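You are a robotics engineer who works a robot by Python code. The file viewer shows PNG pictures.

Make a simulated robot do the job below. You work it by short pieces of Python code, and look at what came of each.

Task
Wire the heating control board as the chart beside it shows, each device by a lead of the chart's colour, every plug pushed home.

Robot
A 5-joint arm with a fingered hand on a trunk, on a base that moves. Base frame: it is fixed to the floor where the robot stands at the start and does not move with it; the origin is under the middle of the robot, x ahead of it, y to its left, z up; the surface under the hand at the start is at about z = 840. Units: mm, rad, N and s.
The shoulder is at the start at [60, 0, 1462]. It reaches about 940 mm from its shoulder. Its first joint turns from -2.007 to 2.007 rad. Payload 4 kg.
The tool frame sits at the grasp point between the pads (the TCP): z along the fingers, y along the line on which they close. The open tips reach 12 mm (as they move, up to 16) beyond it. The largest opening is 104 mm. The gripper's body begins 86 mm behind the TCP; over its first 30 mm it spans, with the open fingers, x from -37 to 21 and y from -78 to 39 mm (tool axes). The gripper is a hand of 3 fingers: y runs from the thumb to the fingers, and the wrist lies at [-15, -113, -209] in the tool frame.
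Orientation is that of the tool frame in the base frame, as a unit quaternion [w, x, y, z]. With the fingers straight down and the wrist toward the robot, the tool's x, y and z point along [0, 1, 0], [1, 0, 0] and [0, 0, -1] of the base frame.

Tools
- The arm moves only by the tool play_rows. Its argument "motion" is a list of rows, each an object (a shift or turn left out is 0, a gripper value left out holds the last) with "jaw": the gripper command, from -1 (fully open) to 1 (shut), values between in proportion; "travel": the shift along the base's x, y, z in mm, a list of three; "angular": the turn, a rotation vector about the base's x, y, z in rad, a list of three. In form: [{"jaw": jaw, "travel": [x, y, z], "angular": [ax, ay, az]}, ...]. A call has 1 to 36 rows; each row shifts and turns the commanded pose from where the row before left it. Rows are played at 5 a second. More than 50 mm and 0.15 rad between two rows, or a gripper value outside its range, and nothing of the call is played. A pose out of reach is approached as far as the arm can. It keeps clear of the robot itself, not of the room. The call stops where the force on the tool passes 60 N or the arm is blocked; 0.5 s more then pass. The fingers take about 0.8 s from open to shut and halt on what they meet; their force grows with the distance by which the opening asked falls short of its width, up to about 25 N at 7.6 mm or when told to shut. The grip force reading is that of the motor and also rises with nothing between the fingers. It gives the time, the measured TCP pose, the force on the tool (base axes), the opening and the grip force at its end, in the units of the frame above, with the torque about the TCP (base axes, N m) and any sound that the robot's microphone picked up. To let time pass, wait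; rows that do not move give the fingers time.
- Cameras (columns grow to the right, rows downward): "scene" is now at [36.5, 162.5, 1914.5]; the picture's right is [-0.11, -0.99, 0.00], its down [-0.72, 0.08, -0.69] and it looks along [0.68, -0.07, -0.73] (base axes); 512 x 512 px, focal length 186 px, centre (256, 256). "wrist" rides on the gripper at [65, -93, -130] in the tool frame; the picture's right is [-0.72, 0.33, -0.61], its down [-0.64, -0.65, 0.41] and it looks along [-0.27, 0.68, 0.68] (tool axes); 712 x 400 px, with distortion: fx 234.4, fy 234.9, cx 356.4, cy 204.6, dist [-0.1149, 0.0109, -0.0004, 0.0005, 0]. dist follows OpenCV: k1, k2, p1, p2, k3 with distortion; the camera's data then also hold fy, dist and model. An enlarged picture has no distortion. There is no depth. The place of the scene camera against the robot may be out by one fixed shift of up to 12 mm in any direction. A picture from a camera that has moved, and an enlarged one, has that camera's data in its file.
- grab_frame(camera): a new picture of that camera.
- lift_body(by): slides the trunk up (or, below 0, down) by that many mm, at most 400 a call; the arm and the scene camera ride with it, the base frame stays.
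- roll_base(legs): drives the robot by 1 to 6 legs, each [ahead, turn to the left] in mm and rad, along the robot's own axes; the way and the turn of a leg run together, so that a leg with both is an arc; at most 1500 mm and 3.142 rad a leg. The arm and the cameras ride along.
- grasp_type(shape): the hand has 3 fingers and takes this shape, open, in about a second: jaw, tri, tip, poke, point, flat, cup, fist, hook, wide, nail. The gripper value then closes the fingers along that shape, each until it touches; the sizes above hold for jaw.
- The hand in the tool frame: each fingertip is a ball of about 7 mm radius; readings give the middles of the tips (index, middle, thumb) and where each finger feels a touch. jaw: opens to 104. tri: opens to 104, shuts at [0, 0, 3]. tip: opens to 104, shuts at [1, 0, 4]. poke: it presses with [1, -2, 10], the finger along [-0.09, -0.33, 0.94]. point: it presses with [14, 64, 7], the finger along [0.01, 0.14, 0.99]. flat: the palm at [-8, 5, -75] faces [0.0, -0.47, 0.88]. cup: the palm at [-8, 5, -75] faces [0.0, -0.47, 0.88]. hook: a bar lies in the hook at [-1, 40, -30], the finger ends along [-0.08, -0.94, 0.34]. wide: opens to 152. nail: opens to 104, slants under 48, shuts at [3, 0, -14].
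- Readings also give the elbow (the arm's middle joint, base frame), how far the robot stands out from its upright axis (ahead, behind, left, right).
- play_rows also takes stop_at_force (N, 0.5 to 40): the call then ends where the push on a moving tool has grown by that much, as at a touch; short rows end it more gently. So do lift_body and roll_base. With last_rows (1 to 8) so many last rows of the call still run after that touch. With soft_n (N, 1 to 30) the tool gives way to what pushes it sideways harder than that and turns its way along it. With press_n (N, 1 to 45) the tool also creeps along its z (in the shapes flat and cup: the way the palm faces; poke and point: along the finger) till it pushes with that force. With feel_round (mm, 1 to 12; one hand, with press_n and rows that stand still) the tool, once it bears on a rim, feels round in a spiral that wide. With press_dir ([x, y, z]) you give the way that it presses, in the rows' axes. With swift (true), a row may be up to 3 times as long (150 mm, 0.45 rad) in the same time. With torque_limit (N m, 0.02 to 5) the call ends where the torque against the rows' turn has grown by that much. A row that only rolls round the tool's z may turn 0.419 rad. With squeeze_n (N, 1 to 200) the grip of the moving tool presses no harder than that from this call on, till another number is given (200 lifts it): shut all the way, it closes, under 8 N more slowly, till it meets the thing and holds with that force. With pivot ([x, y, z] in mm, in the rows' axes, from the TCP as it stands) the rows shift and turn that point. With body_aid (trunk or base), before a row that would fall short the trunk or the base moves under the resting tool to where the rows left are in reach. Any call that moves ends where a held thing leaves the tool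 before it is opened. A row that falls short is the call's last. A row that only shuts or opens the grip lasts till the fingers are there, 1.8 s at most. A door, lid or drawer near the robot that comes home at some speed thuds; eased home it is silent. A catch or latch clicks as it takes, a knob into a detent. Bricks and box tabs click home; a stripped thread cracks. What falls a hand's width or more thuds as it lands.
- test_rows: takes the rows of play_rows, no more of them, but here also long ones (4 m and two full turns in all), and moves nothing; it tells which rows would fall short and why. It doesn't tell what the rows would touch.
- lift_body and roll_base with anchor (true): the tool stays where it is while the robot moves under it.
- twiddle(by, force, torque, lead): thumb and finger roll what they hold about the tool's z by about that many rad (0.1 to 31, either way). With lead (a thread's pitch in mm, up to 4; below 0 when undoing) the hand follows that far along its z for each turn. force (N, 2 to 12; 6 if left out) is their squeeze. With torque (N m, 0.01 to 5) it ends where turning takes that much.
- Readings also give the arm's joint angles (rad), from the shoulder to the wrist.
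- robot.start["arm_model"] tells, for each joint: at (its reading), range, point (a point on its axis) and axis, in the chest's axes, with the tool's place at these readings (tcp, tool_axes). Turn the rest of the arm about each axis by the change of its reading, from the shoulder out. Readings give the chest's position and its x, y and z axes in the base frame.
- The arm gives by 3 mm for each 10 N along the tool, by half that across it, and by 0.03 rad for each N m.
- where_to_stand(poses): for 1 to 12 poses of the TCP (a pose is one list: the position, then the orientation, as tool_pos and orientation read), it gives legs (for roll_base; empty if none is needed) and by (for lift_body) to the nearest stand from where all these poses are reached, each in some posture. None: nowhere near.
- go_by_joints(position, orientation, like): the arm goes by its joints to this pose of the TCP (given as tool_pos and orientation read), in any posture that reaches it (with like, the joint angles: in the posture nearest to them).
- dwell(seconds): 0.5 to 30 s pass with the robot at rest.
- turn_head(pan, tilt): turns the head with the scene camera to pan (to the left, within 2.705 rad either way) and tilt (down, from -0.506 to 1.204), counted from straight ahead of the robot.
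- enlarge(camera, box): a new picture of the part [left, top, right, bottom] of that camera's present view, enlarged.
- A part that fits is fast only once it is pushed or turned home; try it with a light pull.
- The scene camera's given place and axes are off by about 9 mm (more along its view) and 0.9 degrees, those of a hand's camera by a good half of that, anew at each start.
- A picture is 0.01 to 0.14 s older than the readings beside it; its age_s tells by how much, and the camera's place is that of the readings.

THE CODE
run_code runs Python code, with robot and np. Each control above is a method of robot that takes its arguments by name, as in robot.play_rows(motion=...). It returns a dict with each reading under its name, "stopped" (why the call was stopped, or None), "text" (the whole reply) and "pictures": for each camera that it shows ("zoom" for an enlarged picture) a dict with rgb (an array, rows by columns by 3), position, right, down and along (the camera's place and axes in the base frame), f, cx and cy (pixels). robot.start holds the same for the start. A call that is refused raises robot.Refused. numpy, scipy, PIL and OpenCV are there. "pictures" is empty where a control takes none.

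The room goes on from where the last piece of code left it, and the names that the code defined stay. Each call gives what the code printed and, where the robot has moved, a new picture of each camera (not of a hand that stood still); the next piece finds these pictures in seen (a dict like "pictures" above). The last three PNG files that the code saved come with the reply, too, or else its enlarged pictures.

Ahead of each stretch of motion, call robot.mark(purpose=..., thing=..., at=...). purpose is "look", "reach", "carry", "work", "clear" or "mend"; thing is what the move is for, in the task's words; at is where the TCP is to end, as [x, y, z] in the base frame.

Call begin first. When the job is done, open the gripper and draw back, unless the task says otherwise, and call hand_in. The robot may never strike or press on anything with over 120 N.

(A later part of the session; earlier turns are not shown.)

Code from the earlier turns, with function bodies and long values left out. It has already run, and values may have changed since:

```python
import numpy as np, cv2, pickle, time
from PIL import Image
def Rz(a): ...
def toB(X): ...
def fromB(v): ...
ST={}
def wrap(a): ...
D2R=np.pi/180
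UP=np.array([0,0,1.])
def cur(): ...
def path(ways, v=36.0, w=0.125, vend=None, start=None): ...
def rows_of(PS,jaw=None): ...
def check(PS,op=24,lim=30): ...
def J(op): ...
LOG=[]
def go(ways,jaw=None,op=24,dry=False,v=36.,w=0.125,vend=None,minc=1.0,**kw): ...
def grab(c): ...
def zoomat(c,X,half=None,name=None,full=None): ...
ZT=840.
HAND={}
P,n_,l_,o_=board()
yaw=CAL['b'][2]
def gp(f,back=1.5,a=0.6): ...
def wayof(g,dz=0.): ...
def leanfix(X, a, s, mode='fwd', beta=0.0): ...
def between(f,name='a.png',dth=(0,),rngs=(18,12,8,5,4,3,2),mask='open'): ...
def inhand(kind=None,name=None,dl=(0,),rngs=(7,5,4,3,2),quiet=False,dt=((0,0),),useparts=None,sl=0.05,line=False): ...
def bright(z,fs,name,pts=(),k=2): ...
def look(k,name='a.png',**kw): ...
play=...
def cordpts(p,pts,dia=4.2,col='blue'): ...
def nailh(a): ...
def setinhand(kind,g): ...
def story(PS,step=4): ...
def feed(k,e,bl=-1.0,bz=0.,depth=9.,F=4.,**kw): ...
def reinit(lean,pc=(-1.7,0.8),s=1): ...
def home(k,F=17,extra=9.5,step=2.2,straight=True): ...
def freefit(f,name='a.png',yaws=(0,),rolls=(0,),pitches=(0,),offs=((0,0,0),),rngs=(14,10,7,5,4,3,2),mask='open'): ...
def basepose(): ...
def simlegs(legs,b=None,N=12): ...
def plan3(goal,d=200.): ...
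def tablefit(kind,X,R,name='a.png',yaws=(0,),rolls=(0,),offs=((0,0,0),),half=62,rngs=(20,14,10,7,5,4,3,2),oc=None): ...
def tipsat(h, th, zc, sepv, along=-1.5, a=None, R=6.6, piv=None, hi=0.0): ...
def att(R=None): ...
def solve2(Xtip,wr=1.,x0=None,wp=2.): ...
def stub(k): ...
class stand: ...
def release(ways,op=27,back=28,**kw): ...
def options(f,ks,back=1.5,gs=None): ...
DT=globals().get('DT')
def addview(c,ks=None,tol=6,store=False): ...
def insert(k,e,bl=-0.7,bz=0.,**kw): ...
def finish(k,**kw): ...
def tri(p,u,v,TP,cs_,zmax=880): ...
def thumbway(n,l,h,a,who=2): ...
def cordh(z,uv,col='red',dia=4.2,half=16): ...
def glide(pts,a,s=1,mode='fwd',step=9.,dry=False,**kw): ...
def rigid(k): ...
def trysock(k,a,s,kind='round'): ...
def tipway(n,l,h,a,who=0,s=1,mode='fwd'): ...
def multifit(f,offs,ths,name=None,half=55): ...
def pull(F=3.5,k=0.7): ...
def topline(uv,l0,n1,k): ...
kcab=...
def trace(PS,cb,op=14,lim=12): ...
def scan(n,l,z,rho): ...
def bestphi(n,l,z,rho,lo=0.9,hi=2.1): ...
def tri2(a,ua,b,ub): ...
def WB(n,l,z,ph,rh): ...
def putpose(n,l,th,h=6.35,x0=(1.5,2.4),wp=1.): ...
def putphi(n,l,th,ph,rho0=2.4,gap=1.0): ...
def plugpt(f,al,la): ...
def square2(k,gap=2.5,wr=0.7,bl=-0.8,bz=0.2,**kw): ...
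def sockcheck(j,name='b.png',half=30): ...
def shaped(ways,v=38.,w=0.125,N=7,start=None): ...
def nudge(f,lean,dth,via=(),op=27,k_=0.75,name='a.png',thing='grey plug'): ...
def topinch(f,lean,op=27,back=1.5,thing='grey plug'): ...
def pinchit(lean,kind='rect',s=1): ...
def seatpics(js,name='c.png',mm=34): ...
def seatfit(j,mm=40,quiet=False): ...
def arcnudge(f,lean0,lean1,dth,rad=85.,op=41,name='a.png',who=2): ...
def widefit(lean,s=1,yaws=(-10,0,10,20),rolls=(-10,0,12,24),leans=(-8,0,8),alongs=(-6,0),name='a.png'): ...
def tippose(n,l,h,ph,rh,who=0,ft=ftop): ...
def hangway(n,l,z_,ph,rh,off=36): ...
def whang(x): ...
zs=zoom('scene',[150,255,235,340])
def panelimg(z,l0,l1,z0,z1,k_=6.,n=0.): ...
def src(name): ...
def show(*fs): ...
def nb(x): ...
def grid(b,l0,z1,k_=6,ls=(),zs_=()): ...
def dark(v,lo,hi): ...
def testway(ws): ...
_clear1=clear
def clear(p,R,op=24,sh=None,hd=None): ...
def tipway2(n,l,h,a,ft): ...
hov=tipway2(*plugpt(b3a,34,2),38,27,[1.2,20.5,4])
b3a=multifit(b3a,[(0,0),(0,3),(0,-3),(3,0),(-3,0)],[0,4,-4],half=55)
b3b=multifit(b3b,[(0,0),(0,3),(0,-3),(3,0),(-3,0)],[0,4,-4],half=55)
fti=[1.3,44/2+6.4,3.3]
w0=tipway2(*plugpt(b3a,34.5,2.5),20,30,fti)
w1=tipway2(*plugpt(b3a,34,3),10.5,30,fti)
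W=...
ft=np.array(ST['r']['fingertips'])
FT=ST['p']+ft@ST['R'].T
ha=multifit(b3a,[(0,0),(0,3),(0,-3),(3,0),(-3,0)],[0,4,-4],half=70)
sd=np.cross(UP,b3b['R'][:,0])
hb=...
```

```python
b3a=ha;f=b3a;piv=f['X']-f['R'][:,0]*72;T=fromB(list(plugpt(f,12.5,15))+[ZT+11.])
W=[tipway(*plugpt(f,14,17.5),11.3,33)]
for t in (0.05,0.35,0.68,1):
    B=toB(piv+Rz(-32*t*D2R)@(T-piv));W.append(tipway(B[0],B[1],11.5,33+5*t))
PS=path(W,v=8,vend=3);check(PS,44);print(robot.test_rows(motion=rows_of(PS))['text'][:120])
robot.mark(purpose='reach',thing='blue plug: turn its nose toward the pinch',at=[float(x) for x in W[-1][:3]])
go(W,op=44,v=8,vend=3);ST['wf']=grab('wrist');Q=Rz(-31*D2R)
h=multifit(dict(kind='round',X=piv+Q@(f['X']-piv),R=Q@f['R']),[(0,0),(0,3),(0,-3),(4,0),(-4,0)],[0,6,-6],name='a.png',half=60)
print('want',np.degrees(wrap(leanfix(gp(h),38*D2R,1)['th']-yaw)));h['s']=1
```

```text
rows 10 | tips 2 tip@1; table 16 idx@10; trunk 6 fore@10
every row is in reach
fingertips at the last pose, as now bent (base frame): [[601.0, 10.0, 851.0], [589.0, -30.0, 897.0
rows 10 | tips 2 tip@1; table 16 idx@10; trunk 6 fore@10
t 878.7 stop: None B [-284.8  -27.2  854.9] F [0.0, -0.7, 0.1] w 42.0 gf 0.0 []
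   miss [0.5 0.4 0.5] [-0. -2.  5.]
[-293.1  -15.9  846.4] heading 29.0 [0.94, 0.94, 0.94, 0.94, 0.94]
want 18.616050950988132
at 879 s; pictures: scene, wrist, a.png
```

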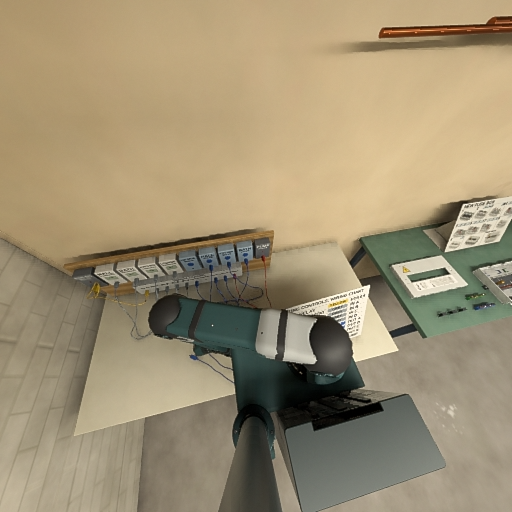

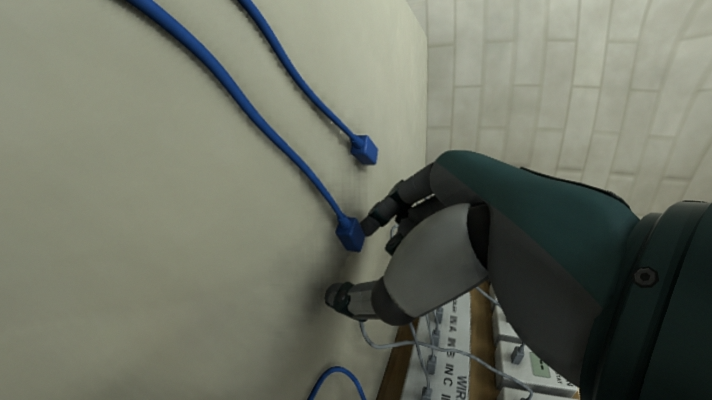

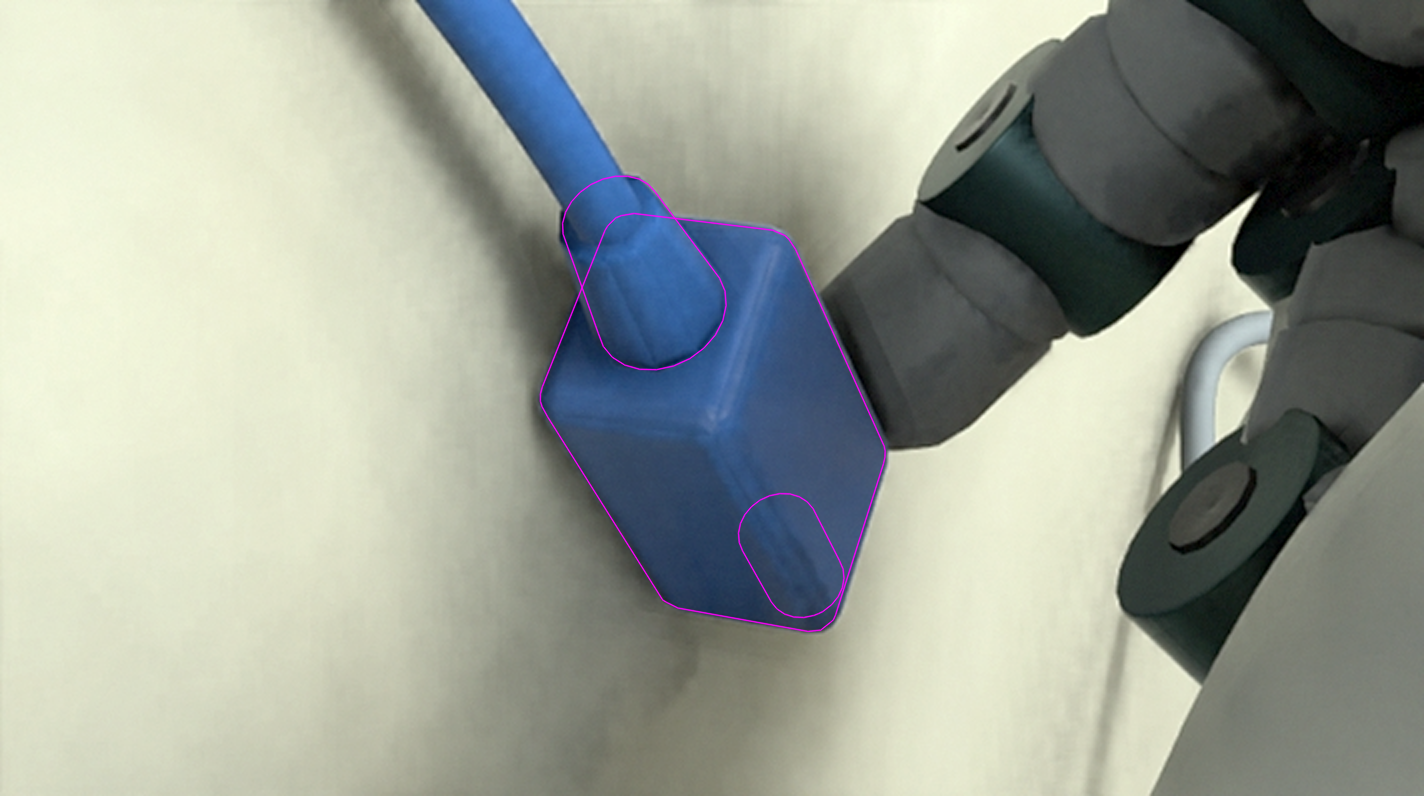

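```python
def clear(p,R,op=24,sh=None,hd=None):
    o=_clear1(p,R,op,sh,hd)
    if o['trunk'][1]=='fore': o['trunk']=(o['trunk'][0]+42,'fore')
    return o
def arc2(f,l0,l1,dth,rad=70.,op=44,who=0,thing='blue plug',k_=0.8):
    piv=f['X']-f['R'][:,0]*rad;T=ST['p']+ST['R']@np.array(ST['r']['fingertips'])[who];W=[]
    for t in (1/3,2/3,1):
        B=toB(piv+Rz(dth*t*D2R)@(T-piv));W.append(tipway(B[0],B[1],11.5,l0+(l1-l0)*t,who=who))
    PS=path(W,v=8,vend=3);t=robot.test_rows(motion=rows_of(PS))['text'];assert 'every row' in t,t
    robot.mark(purpose='reach',thing=thing+': turn its nose toward the pinch',at=[float(x) for x in W[-1][:3]])
    go(W,op=op,v=8,vend=3);ST['wf']=grab('wrist');Q=Rz(dth*D2R)
    h=multifit(dict(kind=f['kind'],X=piv+Q@(f['X']-piv),R=Rz(dth*k_*D2R)@f['R']),[(0,0),(0,3),(0,-3),(4,0),(-4,0)],[0,6,-6],name='a.png',half=60)
    print('want',np.degrees(wrap(leanfix(gp(h),l1*D2R,1)['th']-yaw)));h['s']=-1 if who==2 else 1;return h
h=arc2(h,38,41,-10)
```

```text
rows 4 | tips 3 tip@4; table 15 idx@4; trunk 8 fore@4
t 879.8 stop: None B [-276.8  -39.   854.5] F [-0.5, 0.5, 0.5] w 42.0 gf 0.1 []
   miss [-0.6  0.2  0.4] [-5.  8.  1.]
[-286.1  -25.5  846.4] heading 22.8 [0.9, 0.89, 0.89, 0.89, 0.89]
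want 19.252062481998518
at 880 s; pictures: scene, wrist, a.png
```

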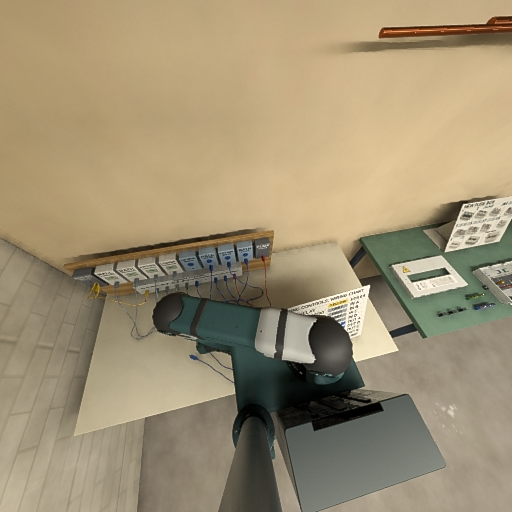

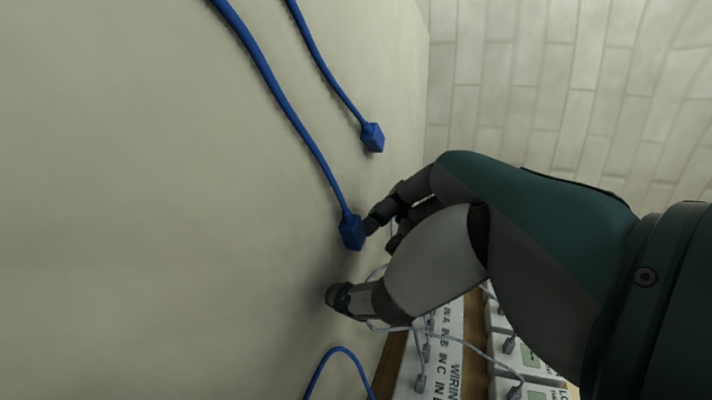

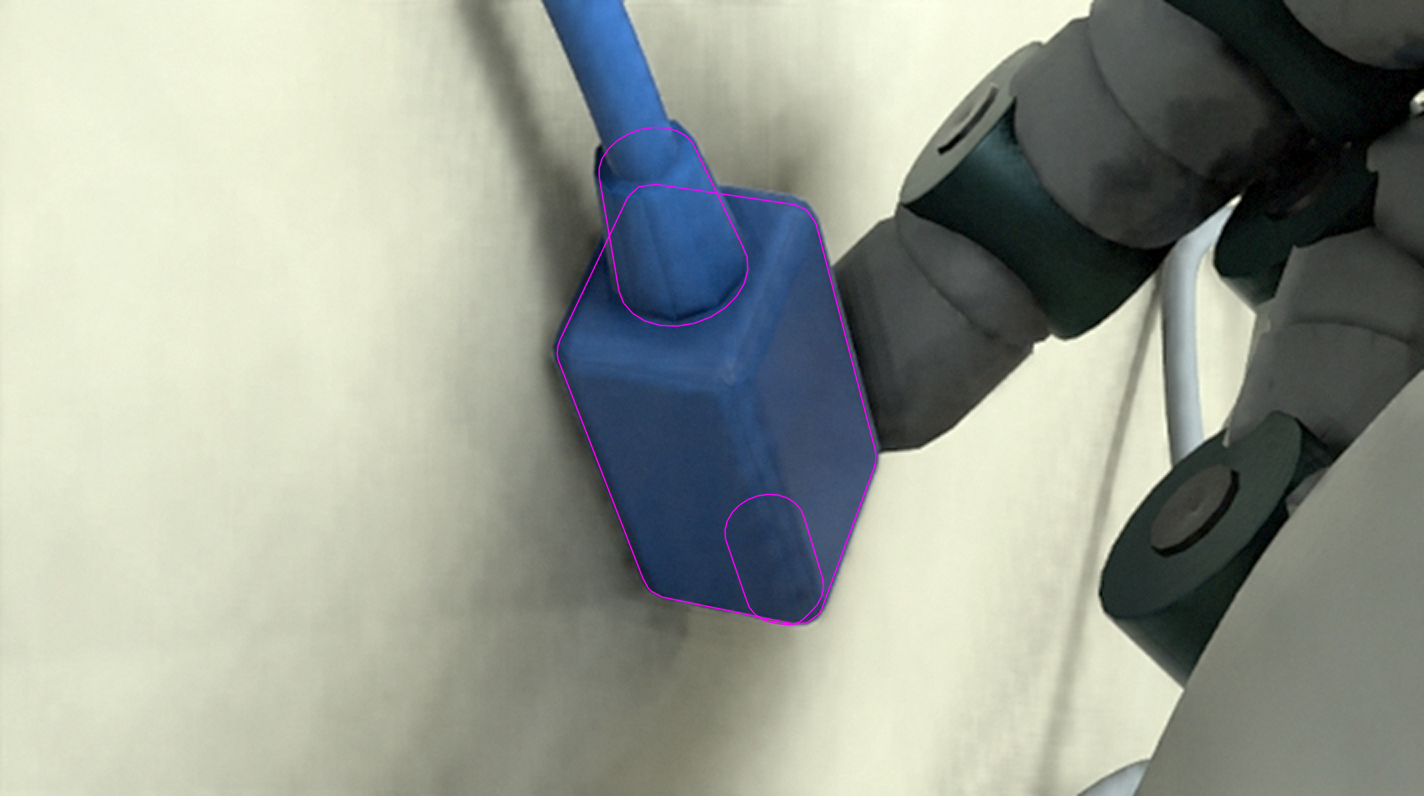

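```python
def topinch2(f,lean,op0=44,op=27,back=2.,thing='blue plug'):
    g=leanfix(gp(f,back),lean*D2R,1)
    robot.mark(purpose='reach',thing=thing,at=[float(x) for x in g['p']])
    go([wayof(g,2.0)],jaw=lambda i,N:J(op0+(op-op0)*min(1,max(0,(i+1)/N*1.3-0.3))),op=op,v=8,vend=3)
    ST['wf']=grab('wrist');return between(f,dth=(0,3*f['s']))
h2=topinch2(h,43)
```

```text
rows 5 | tips 4 tip@1; table 15 idx@1; trunk 7 fore@2
t 881.3 stop: None B [-290.4  -27.7  854.8] F [0.3, 0.2, -0.1] w 26.2 gf 0.0 ['touch: [[0.8, 8.2, 1.5], -, [1.6, -6.6, 0.8]]']
   miss [ 0.5 -0.7 -0.8] [ 2. -2.  2.]
between: t [4.2 1.4 7.5] along -0.5 yaw 4.8 heading 25.5 scores [0.84, 0.84]
at 881 s; pictures: scene, wrist, a.png
```

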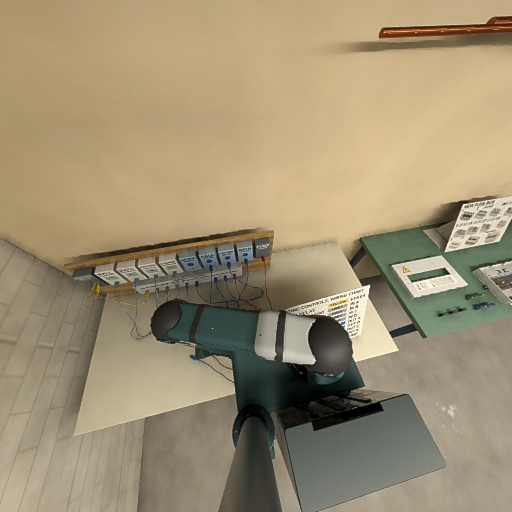

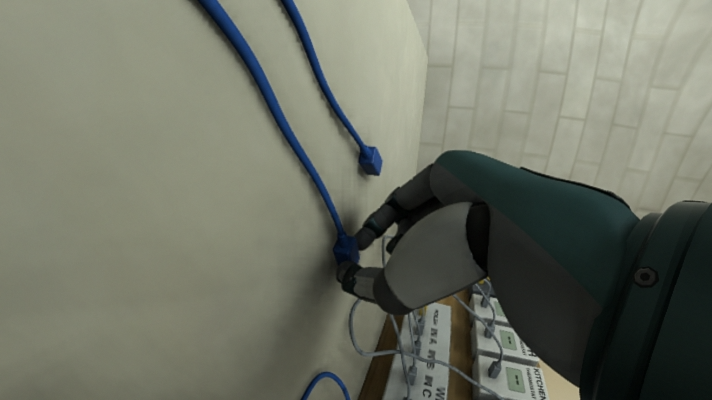

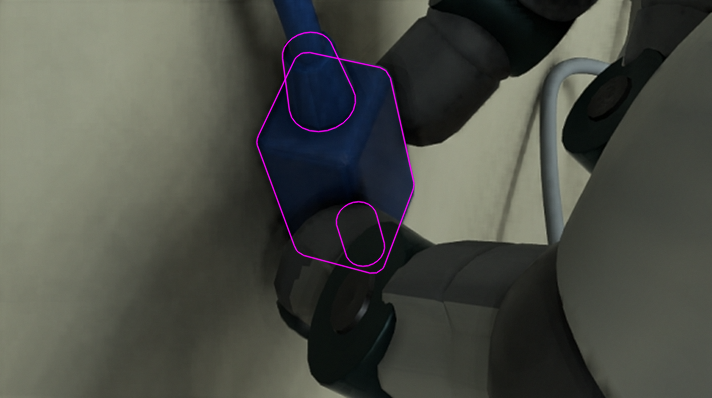

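```python
print(ST['r']['text'])
print(LOG[-2][-600:])
hh=freefit(h2,yaws=(0,-4,4),rolls=(0,10,-10))
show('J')
```

```text
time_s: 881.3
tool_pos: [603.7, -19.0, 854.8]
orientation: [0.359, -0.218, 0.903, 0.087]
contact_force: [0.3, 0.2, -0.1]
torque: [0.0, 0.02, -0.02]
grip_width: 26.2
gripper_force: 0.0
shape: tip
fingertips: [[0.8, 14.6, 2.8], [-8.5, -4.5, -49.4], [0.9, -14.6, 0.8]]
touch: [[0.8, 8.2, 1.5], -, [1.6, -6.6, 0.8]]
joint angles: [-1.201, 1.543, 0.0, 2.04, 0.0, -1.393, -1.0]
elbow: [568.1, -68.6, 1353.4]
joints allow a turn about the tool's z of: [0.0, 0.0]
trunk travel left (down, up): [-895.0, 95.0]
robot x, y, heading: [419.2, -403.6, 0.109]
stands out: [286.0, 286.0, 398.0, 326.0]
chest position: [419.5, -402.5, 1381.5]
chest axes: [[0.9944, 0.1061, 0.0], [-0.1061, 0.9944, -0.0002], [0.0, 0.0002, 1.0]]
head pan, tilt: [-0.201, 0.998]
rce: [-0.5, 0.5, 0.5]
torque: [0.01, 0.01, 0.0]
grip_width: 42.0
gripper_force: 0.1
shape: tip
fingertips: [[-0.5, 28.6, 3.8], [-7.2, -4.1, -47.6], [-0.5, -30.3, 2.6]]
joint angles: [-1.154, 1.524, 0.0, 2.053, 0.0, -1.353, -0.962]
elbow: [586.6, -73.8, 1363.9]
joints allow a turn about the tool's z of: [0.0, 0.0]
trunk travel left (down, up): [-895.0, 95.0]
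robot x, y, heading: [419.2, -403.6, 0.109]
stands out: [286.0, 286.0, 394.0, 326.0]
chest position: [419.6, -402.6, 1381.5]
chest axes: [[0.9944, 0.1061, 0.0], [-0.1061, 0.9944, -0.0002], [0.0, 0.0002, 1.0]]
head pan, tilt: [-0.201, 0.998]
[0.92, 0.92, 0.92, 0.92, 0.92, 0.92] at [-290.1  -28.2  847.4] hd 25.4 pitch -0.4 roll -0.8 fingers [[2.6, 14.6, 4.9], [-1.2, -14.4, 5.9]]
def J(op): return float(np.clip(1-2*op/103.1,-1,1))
at 881 s; pictures: a.png
```

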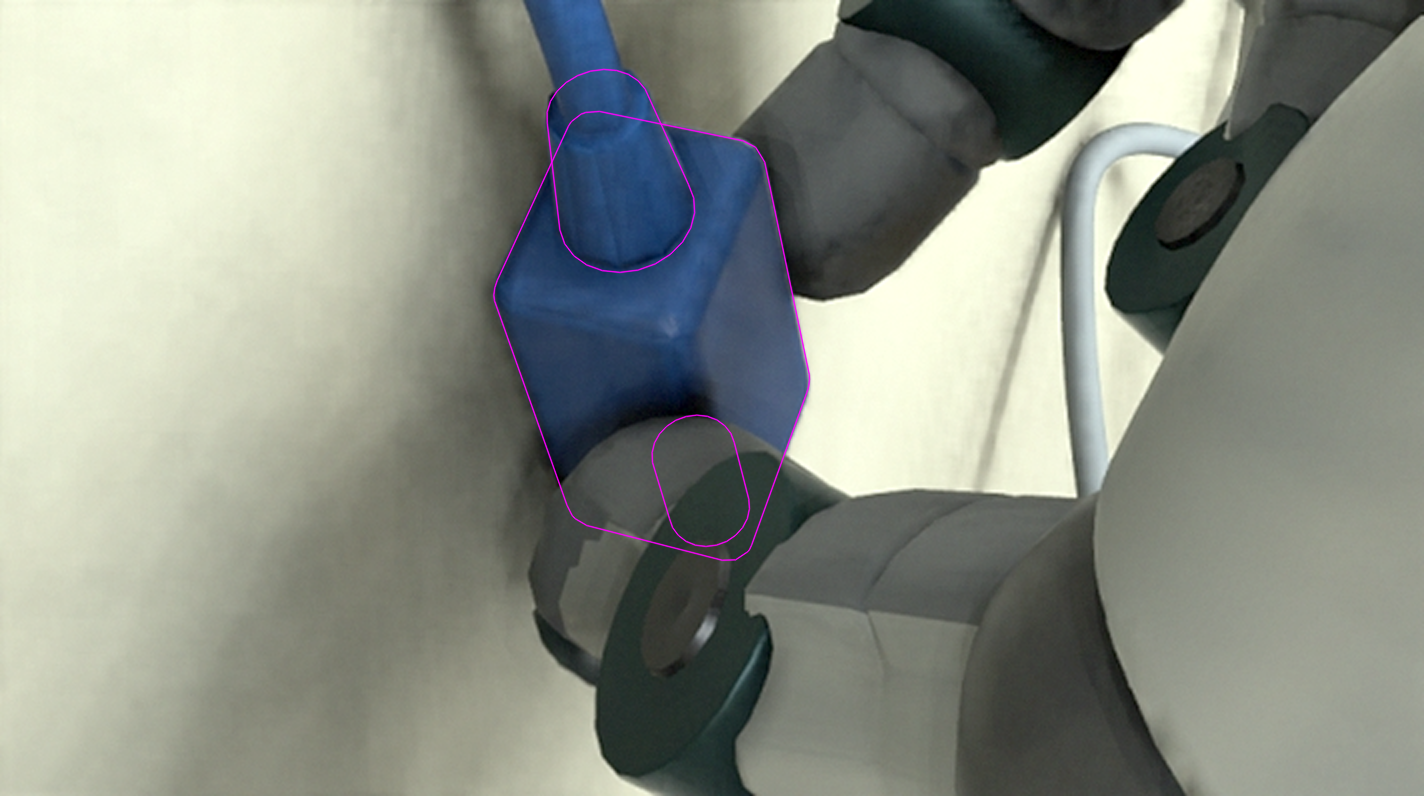

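```python
g=leanfix(gp(hh,2.5),45*D2R,1)
go([wayof(g,0.3)],jaw=J(31),op=31,v=3,vend=2)
ST['wf']=grab('wrist');print(ST['r']['fingertips']);h2=between(hh,dth=(0,3))
```

```text
rows 3 | tips 3 tip@3; table 14 idx@3; trunk 9 fore@1
t 882.2 stop: None B [-295.5  -29.3  855.3] F [0.3, 0.7, -0.3] w 29.6 gf 0.1 []
   miss [0.2 1.1 2.1] [-3. -0.  3.]
[[-0.3, 23.4, 4.7], [-9.0, -4.2, -46.9], [-0.5, -24.7, 3.0]]
between: t [ 0.6  2.5 11.2] along 4.9 yaw 4.9 heading 27.2 scores [0.83, 0.83]
at 882 s; pictures: scene, wrist, a.png
```

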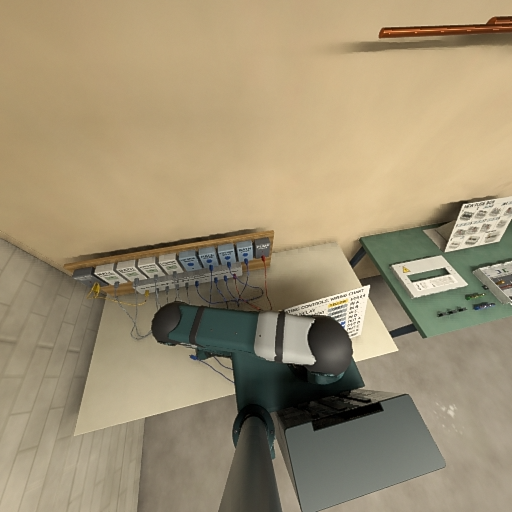

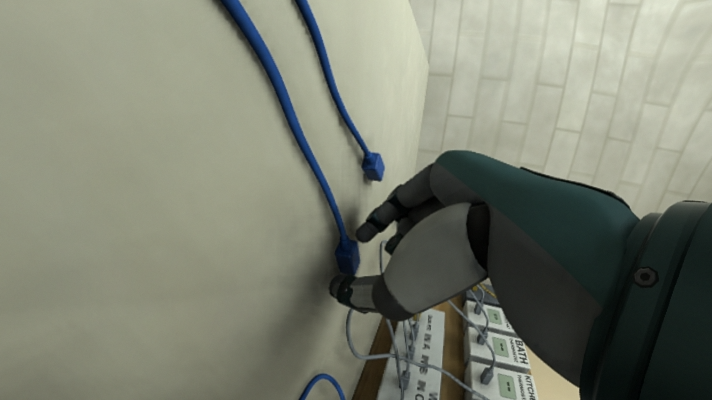

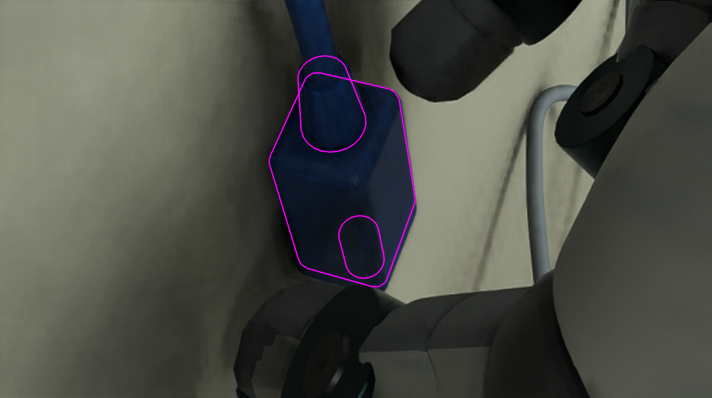

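```python
fw=h2['R'][:,0]
def pinchit2(lean,kind,pre):
    rows=[{'travel':[float(v) for v in pre/2+np.array([0,0,-1.3])]}]*2+[{'travel':[0,0,-1.3]}]*5
    r=play(rows,stop_at_force=2.0)
    r=play([{'jaw':1.0},{},{}],squeeze_n=200);print(r['fingertips'])
    HAND['kind']=kind;reinit(lean,(-1.5,1.2),1);ST['wf']=grab('wrist');inhand(dt=DT,dl=(-6,0,6));bright(HAND['z'],[HAND['f']],'a.png')
pinchit2(45,'round',fw*2.)
```

```text
t 883.7 stop: stopped in row 5: the force on the tool changed by as much as was asked; the commanded pose now lies on the row's line, as far along as the tool got B [-293.5  -29.7  851.6] F [0.2, 0.2, 1.5] w 33.1 gf 0.0 ['touch: [[3.0, 23.7, 11.7], -, [3.3, -27.2, 11.5]]']
t 884.8 stop: None B [-293.7  -29.4  851.7] F [-1.1, -0.3, 1.6] w 13.2 gf 3.6 ['mean force: [0.11, -0.08, 1.18]', 'touch: [[2.3, 13.8, 10.1], -, [1.0, -7.8, 5.2]]']
[[0.1, 15.6, 3.8], [-9.0, -4.2, -46.9], [0.5, -13.0, 2.9]]
inhand t [-0.4  1.7  5.6] pinch at [-2.1  1.1] lean 45.5 yaw 4.9 roll 0.1 off line 6.7 -0.6 sep 28.6 scores [0.9, 0.91, 0.51, 0.89, 0.77, 0.91, 0.91, 0.61, 0.9, 0.78, 0.9, 0.9, 0.65, 0.34, 0.89]
at 885 s; pictures: scene, wrist, a.png
```

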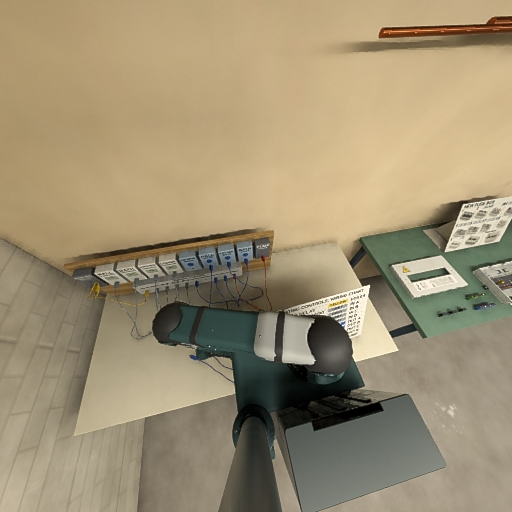

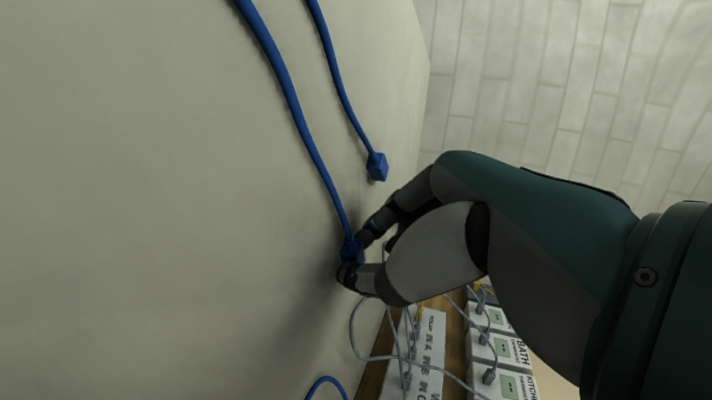

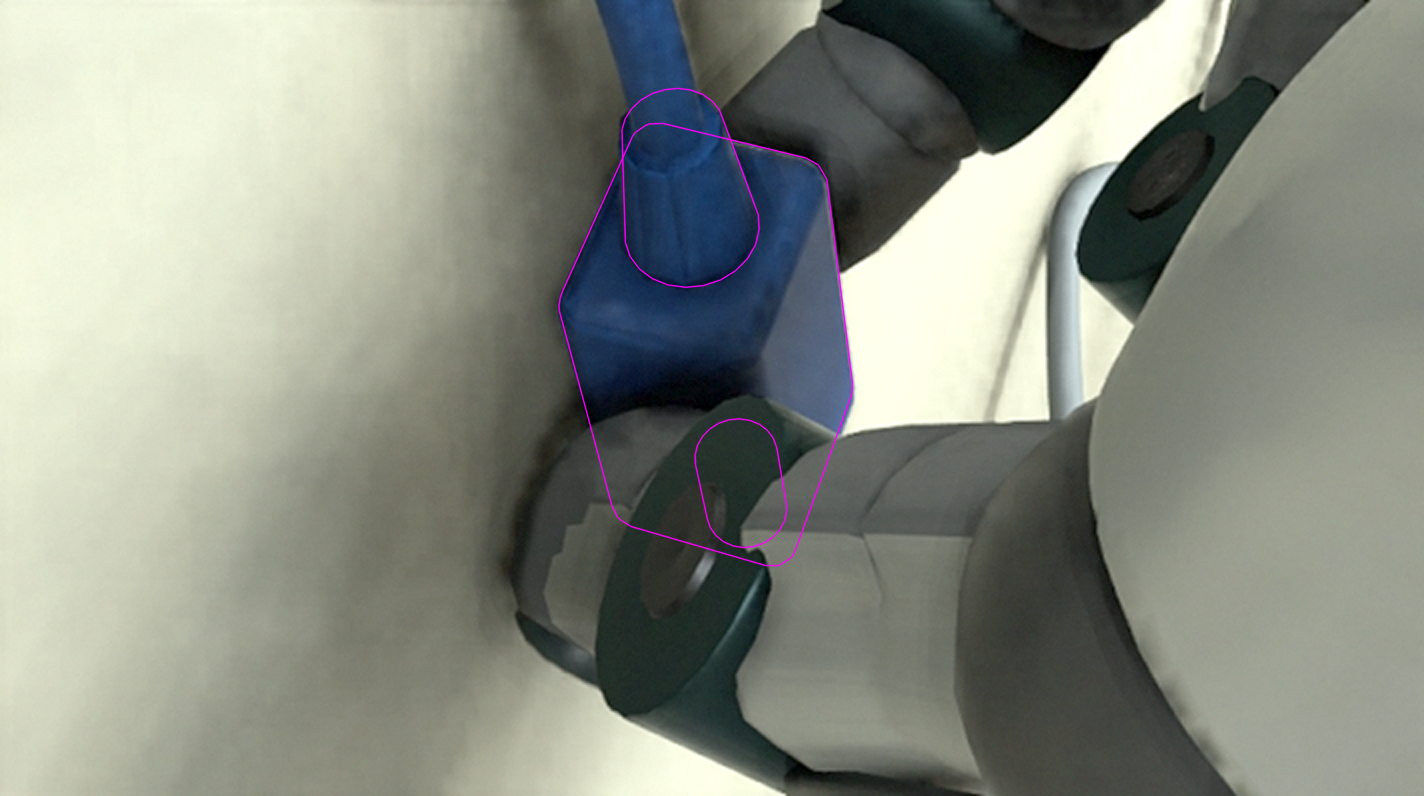

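```python
robot.mark(purpose='carry',thing='lift the blue plug',at=[float(x) for x in ST['p']+UP*8])
r=play([{'travel':[0,0,0.8],'jaw':1.0},{'travel':[0,0,0.8]},{'travel':[0,0,0.6]},{},{}],squeeze_n=200);print(r['fingertips'])
ST['wf']=grab('wrist');inhand(dt=DT,dl=(-6,0,6));bright(HAND['z'],[HAND['f']],'a.png')
```

```text
t 886.1 stop: None B [-293.9  -27.5  852.4] F [-0.7, 0.2, -1.2] w 12.6 gf 11.6 ['mean force: [-0.18, -0.02, -0.13]', 'touch: [[0.0, 8.9, 3.7], -, [0.1, -6.1, 1.8]]']
[[-0.3, 12.9, 4.7], [-8.3, -3.9, -57.4], [0.5, -10.9, 1.8]]
inhand t [-0.3  1.2  4.6] pinch at [-1.2  0.7] lean 43.8 yaw 1.7 roll 3.3 off line 7.8 -0.4 sep 24.0 scores [0.91, 0.49, 0.68, 0.89, 0.31, 0.89, 0.87, 0.9, 0.89, 0.37, 0.89, 0.72, 0.89, 0.36, 0.89]
at 886 s; pictures: scene, wrist, a.png
```

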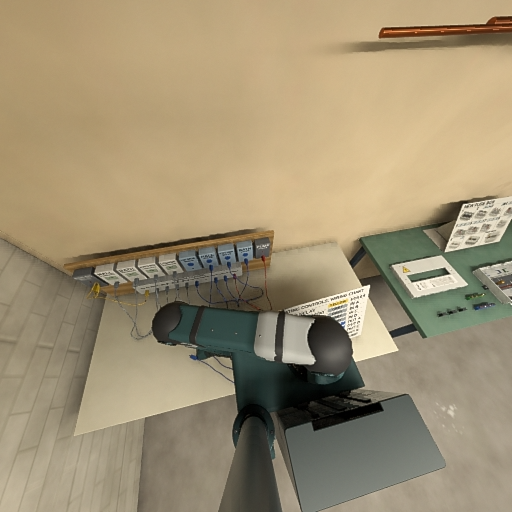

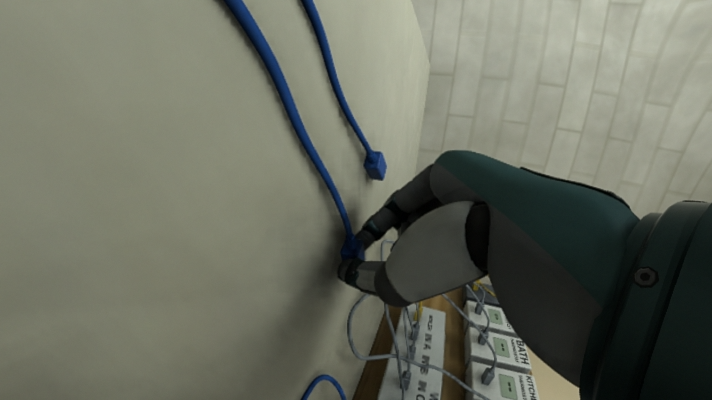

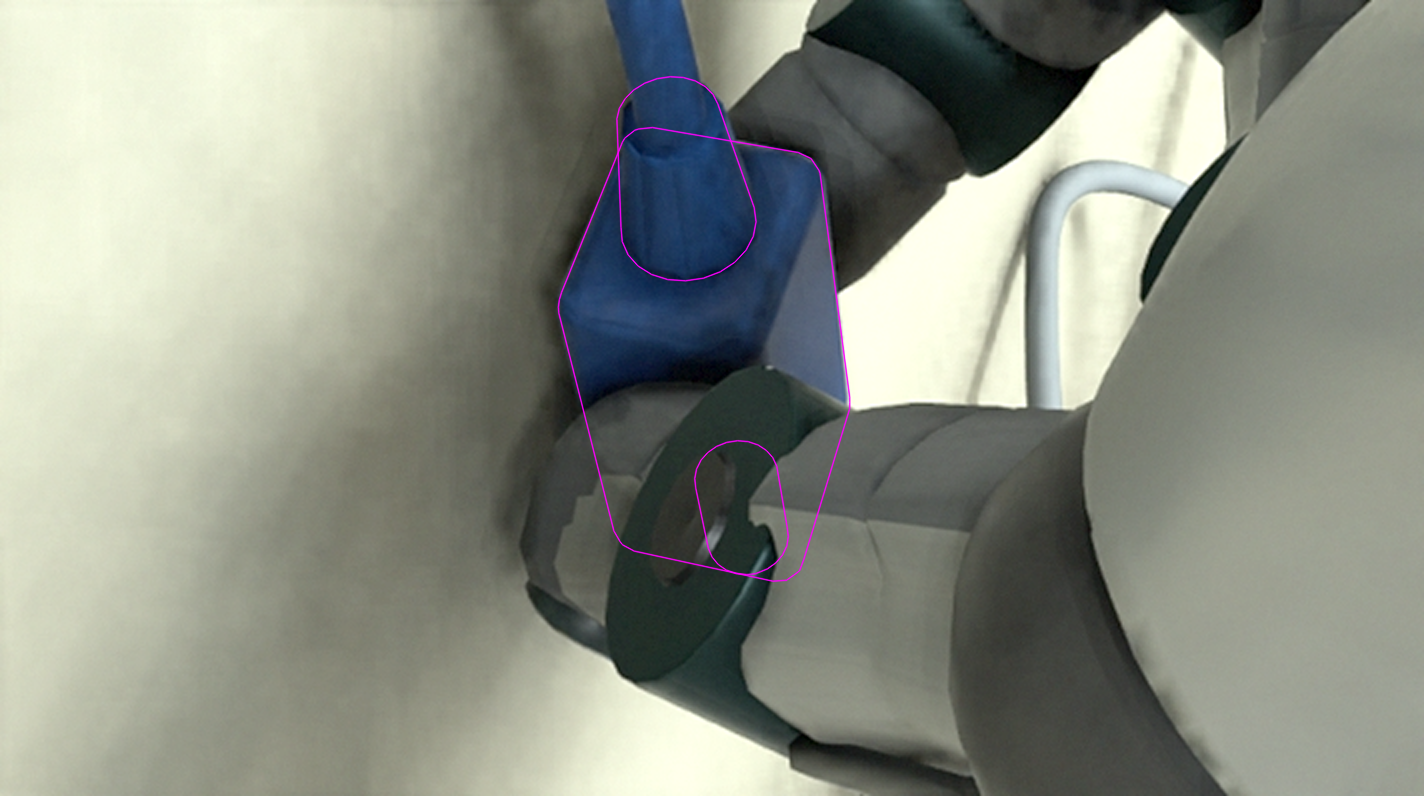

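```python
k=16
x,R=solve2(P[k]-n_*13,0.0,x0=np.r_[P[k]-n_*40,0.75,-1.25]);print(toB(x[:3]),x[3:],att(R))
c=cur();print(c[3:])
WL=[c+np.r_[0,0,14,0,0],WB(-265,-25,900,0.68,-1.08),WB(-190,-30,935,0.72,-1.15),WB(-110,-52,935,x[3],x[4]),WB(-65,-71,924,x[3],x[4]),x]
WRt=[c+np.r_[0,0,14,0,0],WB(-262,-45,895,0.72,-1.1),WB(-195,-105,925,0.8,-1.22),WB(-130,-122,928,0.8,-1.27),WB(-75,-92,924,x[3],x[4]),x]
for W in (WL,WRt):
    PS=path(W,v=30,vend=6);check(PS,14);print(robot.test_rows(motion=rows_of(PS))['text'][:100])
    for nm in ('cab','kcab','bcab','ocab','lc2'):
        print('  ',nm);trace(PS,globals()[nm],14,6)
print(np.round(toB(kcab)))
```

```text
[-40.07 -75.52 919.41] [ 0.74 -1.18] [ -0.    0.  -13.4]
[ 0.6  -1.03]
rows 13 | tips 15 tip@1; table 26 idx@1; trunk -27 wrist@3
every row is in reach
fingertips at the last pose, as now bent (base frame): [[859.0, -27.0, 914.0],
   cab
    9 [-99. -56. 934.] thb -6 cord pt [-122.  -91.  969.] in tool [ -2. -39. -38.]
    10 [-79. -66. 928.] thb -1 cord pt [-113.  -96.  991.] in tool [-14. -39. -65.]
    11 [-61. -72. 923.] thb -6 cord pt [-113.  -96.  991.] in tool [ -6. -36. -81.]
    12 [-48. -74. 921.] palm -12 cord pt [-106. -100. 1003.] in tool [-12. -41. -94.]
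    13 [-40. -76. 919.] palm -18 cord pt [-102. -103. 1007.] in tool [ -13.  -44. -101.]
   kcab
   bcab
   ocab
   lc2
rows 14 | tips 15 tip@1; table 26 idx@1; joint 29 [-0.92  1.25  2.27 -1.15 -1.21]@6; trunk -32 wrist@3
every row is in reach
fingertips at the last pose, as now bent (base frame): [[859.0, -27.0, 914.0],
   cab
    9 [-119. -121.  928.] mid 0 cord pt [-127.  -88.  956.] in tool [-20.  24. -30.]
    10 [ -95. -106.  926.] mid 2 cord pt [-122.  -91.  969.] in tool [-12.   6. -51.]
    11 [-76. -92. 924.] palm 4 cord pt [-111.  -97.  995.] in tool [-23. -18. -74.]
    12 [-60. -84. 922.] palm -9 cord pt [-111.  -97.  995.] in tool [-11. -26. -86.]
    13 [-48. -79. 921.] palm -13 cord pt [-109.  -98.  999.] in tool [ -7. -34. -95.]
    14 [-40. -76. 919.] palm -18 cord pt [-102. -103. 1007.] in tool [ -13.  -44. -101.]
   kcab
   bcab
   ocab
   lc2
[[ -38. -210. 1046.]
 [ -70. -214. 1018.]
 [ -93. -223.  985.]
 [-111. -237.  947.]
 [-130. -261.  912.]
 [-147. -297.  873.]]
at 886 s; pictures: scene, wrist
```

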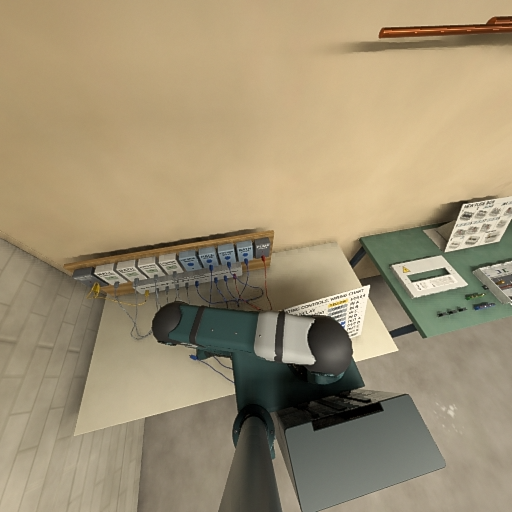

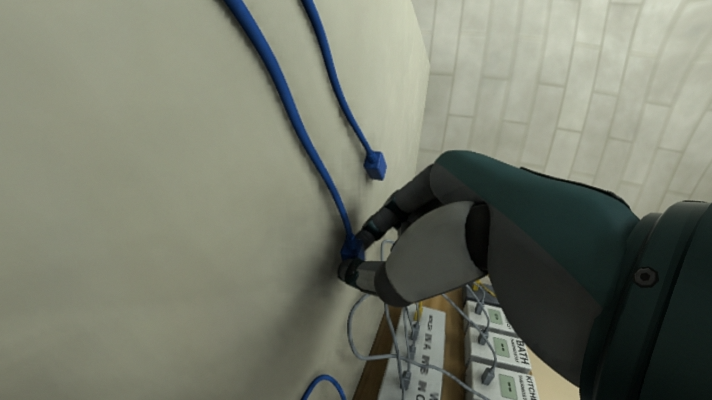

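```python
W=[c+np.r_[2,0,9,0,0],WB(-258,-20,872,0.68,-1.05),WB(-195,-20,898,0.76,-1.12),WB(-120,-45,930,x[3],x[4]),WB(-68,-70,924,x[3],x[4]),x]
PS=path(W,v=30,vend=6);b_=check(PS,14);t=robot.test_rows(motion=rows_of(PS))['text'];print(t[:60])
for nm in ('cab','ocab','lc2'):
    print('  ',nm);trace(PS,globals()[nm],14,8)
if 'every row' in t and b_['trunk'][0]>-12:
    robot.mark(purpose='carry',thing='blue plug to OUT B',at=[float(v) for v in x[:3]])
    play(rows_of(PS));ST['wf']=grab('wrist');e=look(k,dt=DT,dl=(-5,0,5))
```

```text
rows 13 | tips 13 tip@1; table 24 idx@1; trunk -0 wrist@3
every row is in reach
fingertips at the last pose, as now be
   cab
    9 [-96. -57. 928.] thb -9 cord pt [-123.  -90.  965.] in tool [ -0. -37. -42.]
    10 [-77. -67. 925.] thb -2 cord pt [-115.  -95.  986.] in tool [-11. -37. -67.]
    11 [-60. -72. 923.] thb -6 cord pt [-113.  -96.  991.] in tool [ -6. -36. -82.]
    12 [-48. -74. 921.] palm -12 cord pt [-106. -100. 1003.] in tool [-12. -41. -94.]
    13 [-40. -76. 919.] palm -18 cord pt [-102. -103. 1007.] in tool [ -13.  -44. -101.]
   ocab
   lc2
t 889.3 stop: None B [-42.6 -76.8 920.6] F [0.8, 0.1, 0.5] w 12.7 gf 11.4 ['touch: [[0.0, 9.4, 3.3], -, [-0.4, -6.6, 2.9]]']
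wrist no sockets
inhand t [0.2 1.  3.2] pinch at [-0.4  0.8] lean 44.6 yaw 6.6 roll 0.2 off line 6.9 -0.5 sep 23.9 scores [0.66, 0.4, 0.48, 0.66, 0.34, 0.66, 0.4, 0.63, 0.65, 0.44, 0.65, 0.39, 0.65, 0.38, 0.46]
tip-socket n,l,z [-17.04   0.55   1.85] | yaw,pitch,roll [ 4.7 -1.6 -9.8]
at 890 s; pictures: scene, wrist, a.png
```

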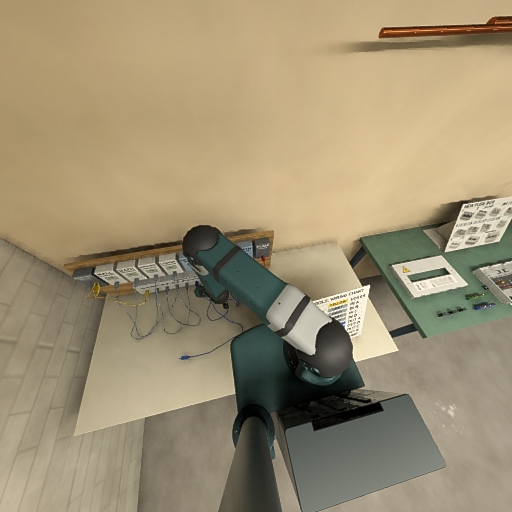

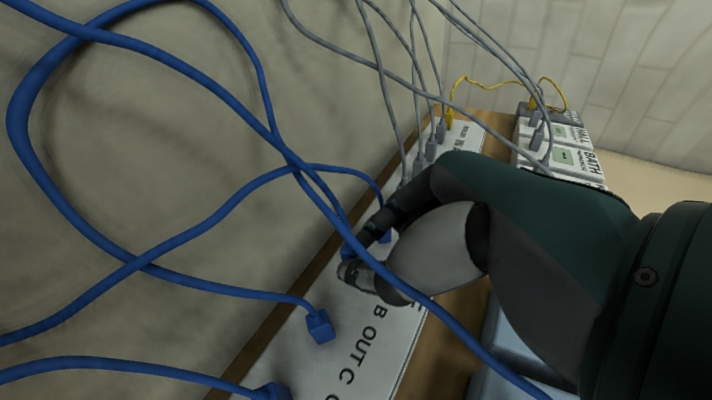

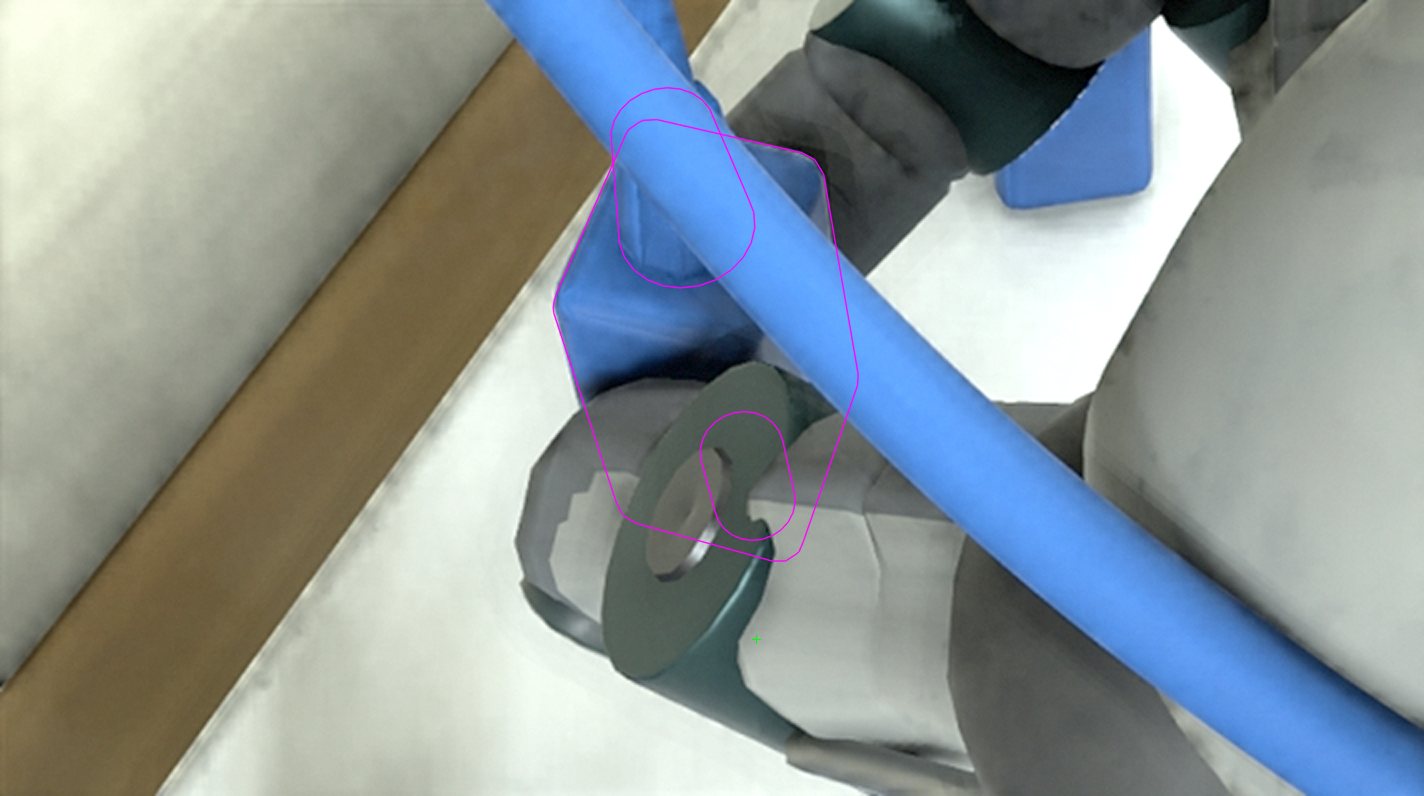

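```python
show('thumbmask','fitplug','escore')
print(HAND['z']['rgb'].shape)
zt_=zoomat('wrist',fromB([0,-118,938]),half=95,full=ST['wf'])
a=panelimg(zs,-55,-195,900,975);b=panelimg(zt_,-55,-195,900,975)
im=np.vstack([nb(a),nb(b)])
for x_ in (120,420): im[::2,x_,:]=[255,0,0]
Image.fromarray(im).save('b.png')
```

```text
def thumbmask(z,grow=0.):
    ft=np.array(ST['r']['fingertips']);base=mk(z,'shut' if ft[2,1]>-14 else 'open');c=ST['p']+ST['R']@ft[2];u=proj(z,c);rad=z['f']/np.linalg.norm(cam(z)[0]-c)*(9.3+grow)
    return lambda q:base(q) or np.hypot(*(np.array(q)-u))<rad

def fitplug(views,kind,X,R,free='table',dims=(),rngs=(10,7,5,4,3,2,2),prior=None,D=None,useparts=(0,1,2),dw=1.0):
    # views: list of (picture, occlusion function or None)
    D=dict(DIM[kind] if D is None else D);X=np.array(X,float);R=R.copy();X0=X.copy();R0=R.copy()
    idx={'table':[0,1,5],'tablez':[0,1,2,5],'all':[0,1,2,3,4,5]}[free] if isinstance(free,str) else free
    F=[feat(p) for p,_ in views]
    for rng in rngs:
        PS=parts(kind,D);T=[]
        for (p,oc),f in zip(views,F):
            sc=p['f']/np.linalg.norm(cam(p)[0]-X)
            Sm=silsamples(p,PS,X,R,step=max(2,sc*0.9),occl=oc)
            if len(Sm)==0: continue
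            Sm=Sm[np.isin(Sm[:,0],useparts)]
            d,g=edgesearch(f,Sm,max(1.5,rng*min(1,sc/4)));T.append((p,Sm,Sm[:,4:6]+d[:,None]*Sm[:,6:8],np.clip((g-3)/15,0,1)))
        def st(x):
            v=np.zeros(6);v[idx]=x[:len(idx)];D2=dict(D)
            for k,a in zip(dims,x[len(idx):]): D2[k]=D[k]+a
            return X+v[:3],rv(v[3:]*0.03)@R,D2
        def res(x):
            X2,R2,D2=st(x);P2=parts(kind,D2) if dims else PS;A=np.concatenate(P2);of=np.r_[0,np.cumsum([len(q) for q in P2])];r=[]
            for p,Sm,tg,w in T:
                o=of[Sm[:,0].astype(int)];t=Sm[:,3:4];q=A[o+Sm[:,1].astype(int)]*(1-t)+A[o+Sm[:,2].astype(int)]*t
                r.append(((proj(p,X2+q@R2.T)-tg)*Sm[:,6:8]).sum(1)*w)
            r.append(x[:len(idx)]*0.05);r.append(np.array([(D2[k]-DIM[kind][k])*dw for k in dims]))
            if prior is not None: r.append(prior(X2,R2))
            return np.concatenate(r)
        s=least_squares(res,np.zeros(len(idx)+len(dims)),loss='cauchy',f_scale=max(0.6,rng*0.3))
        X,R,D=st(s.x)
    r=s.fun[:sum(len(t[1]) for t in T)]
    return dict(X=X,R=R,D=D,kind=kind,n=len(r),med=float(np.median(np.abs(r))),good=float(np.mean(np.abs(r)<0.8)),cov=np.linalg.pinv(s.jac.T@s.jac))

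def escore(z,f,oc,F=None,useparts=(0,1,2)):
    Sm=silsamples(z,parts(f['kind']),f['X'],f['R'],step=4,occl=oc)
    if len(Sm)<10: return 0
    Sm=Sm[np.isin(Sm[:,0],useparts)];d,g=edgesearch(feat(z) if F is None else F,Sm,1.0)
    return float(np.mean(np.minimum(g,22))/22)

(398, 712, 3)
at 890 s; pictures: b.png
```

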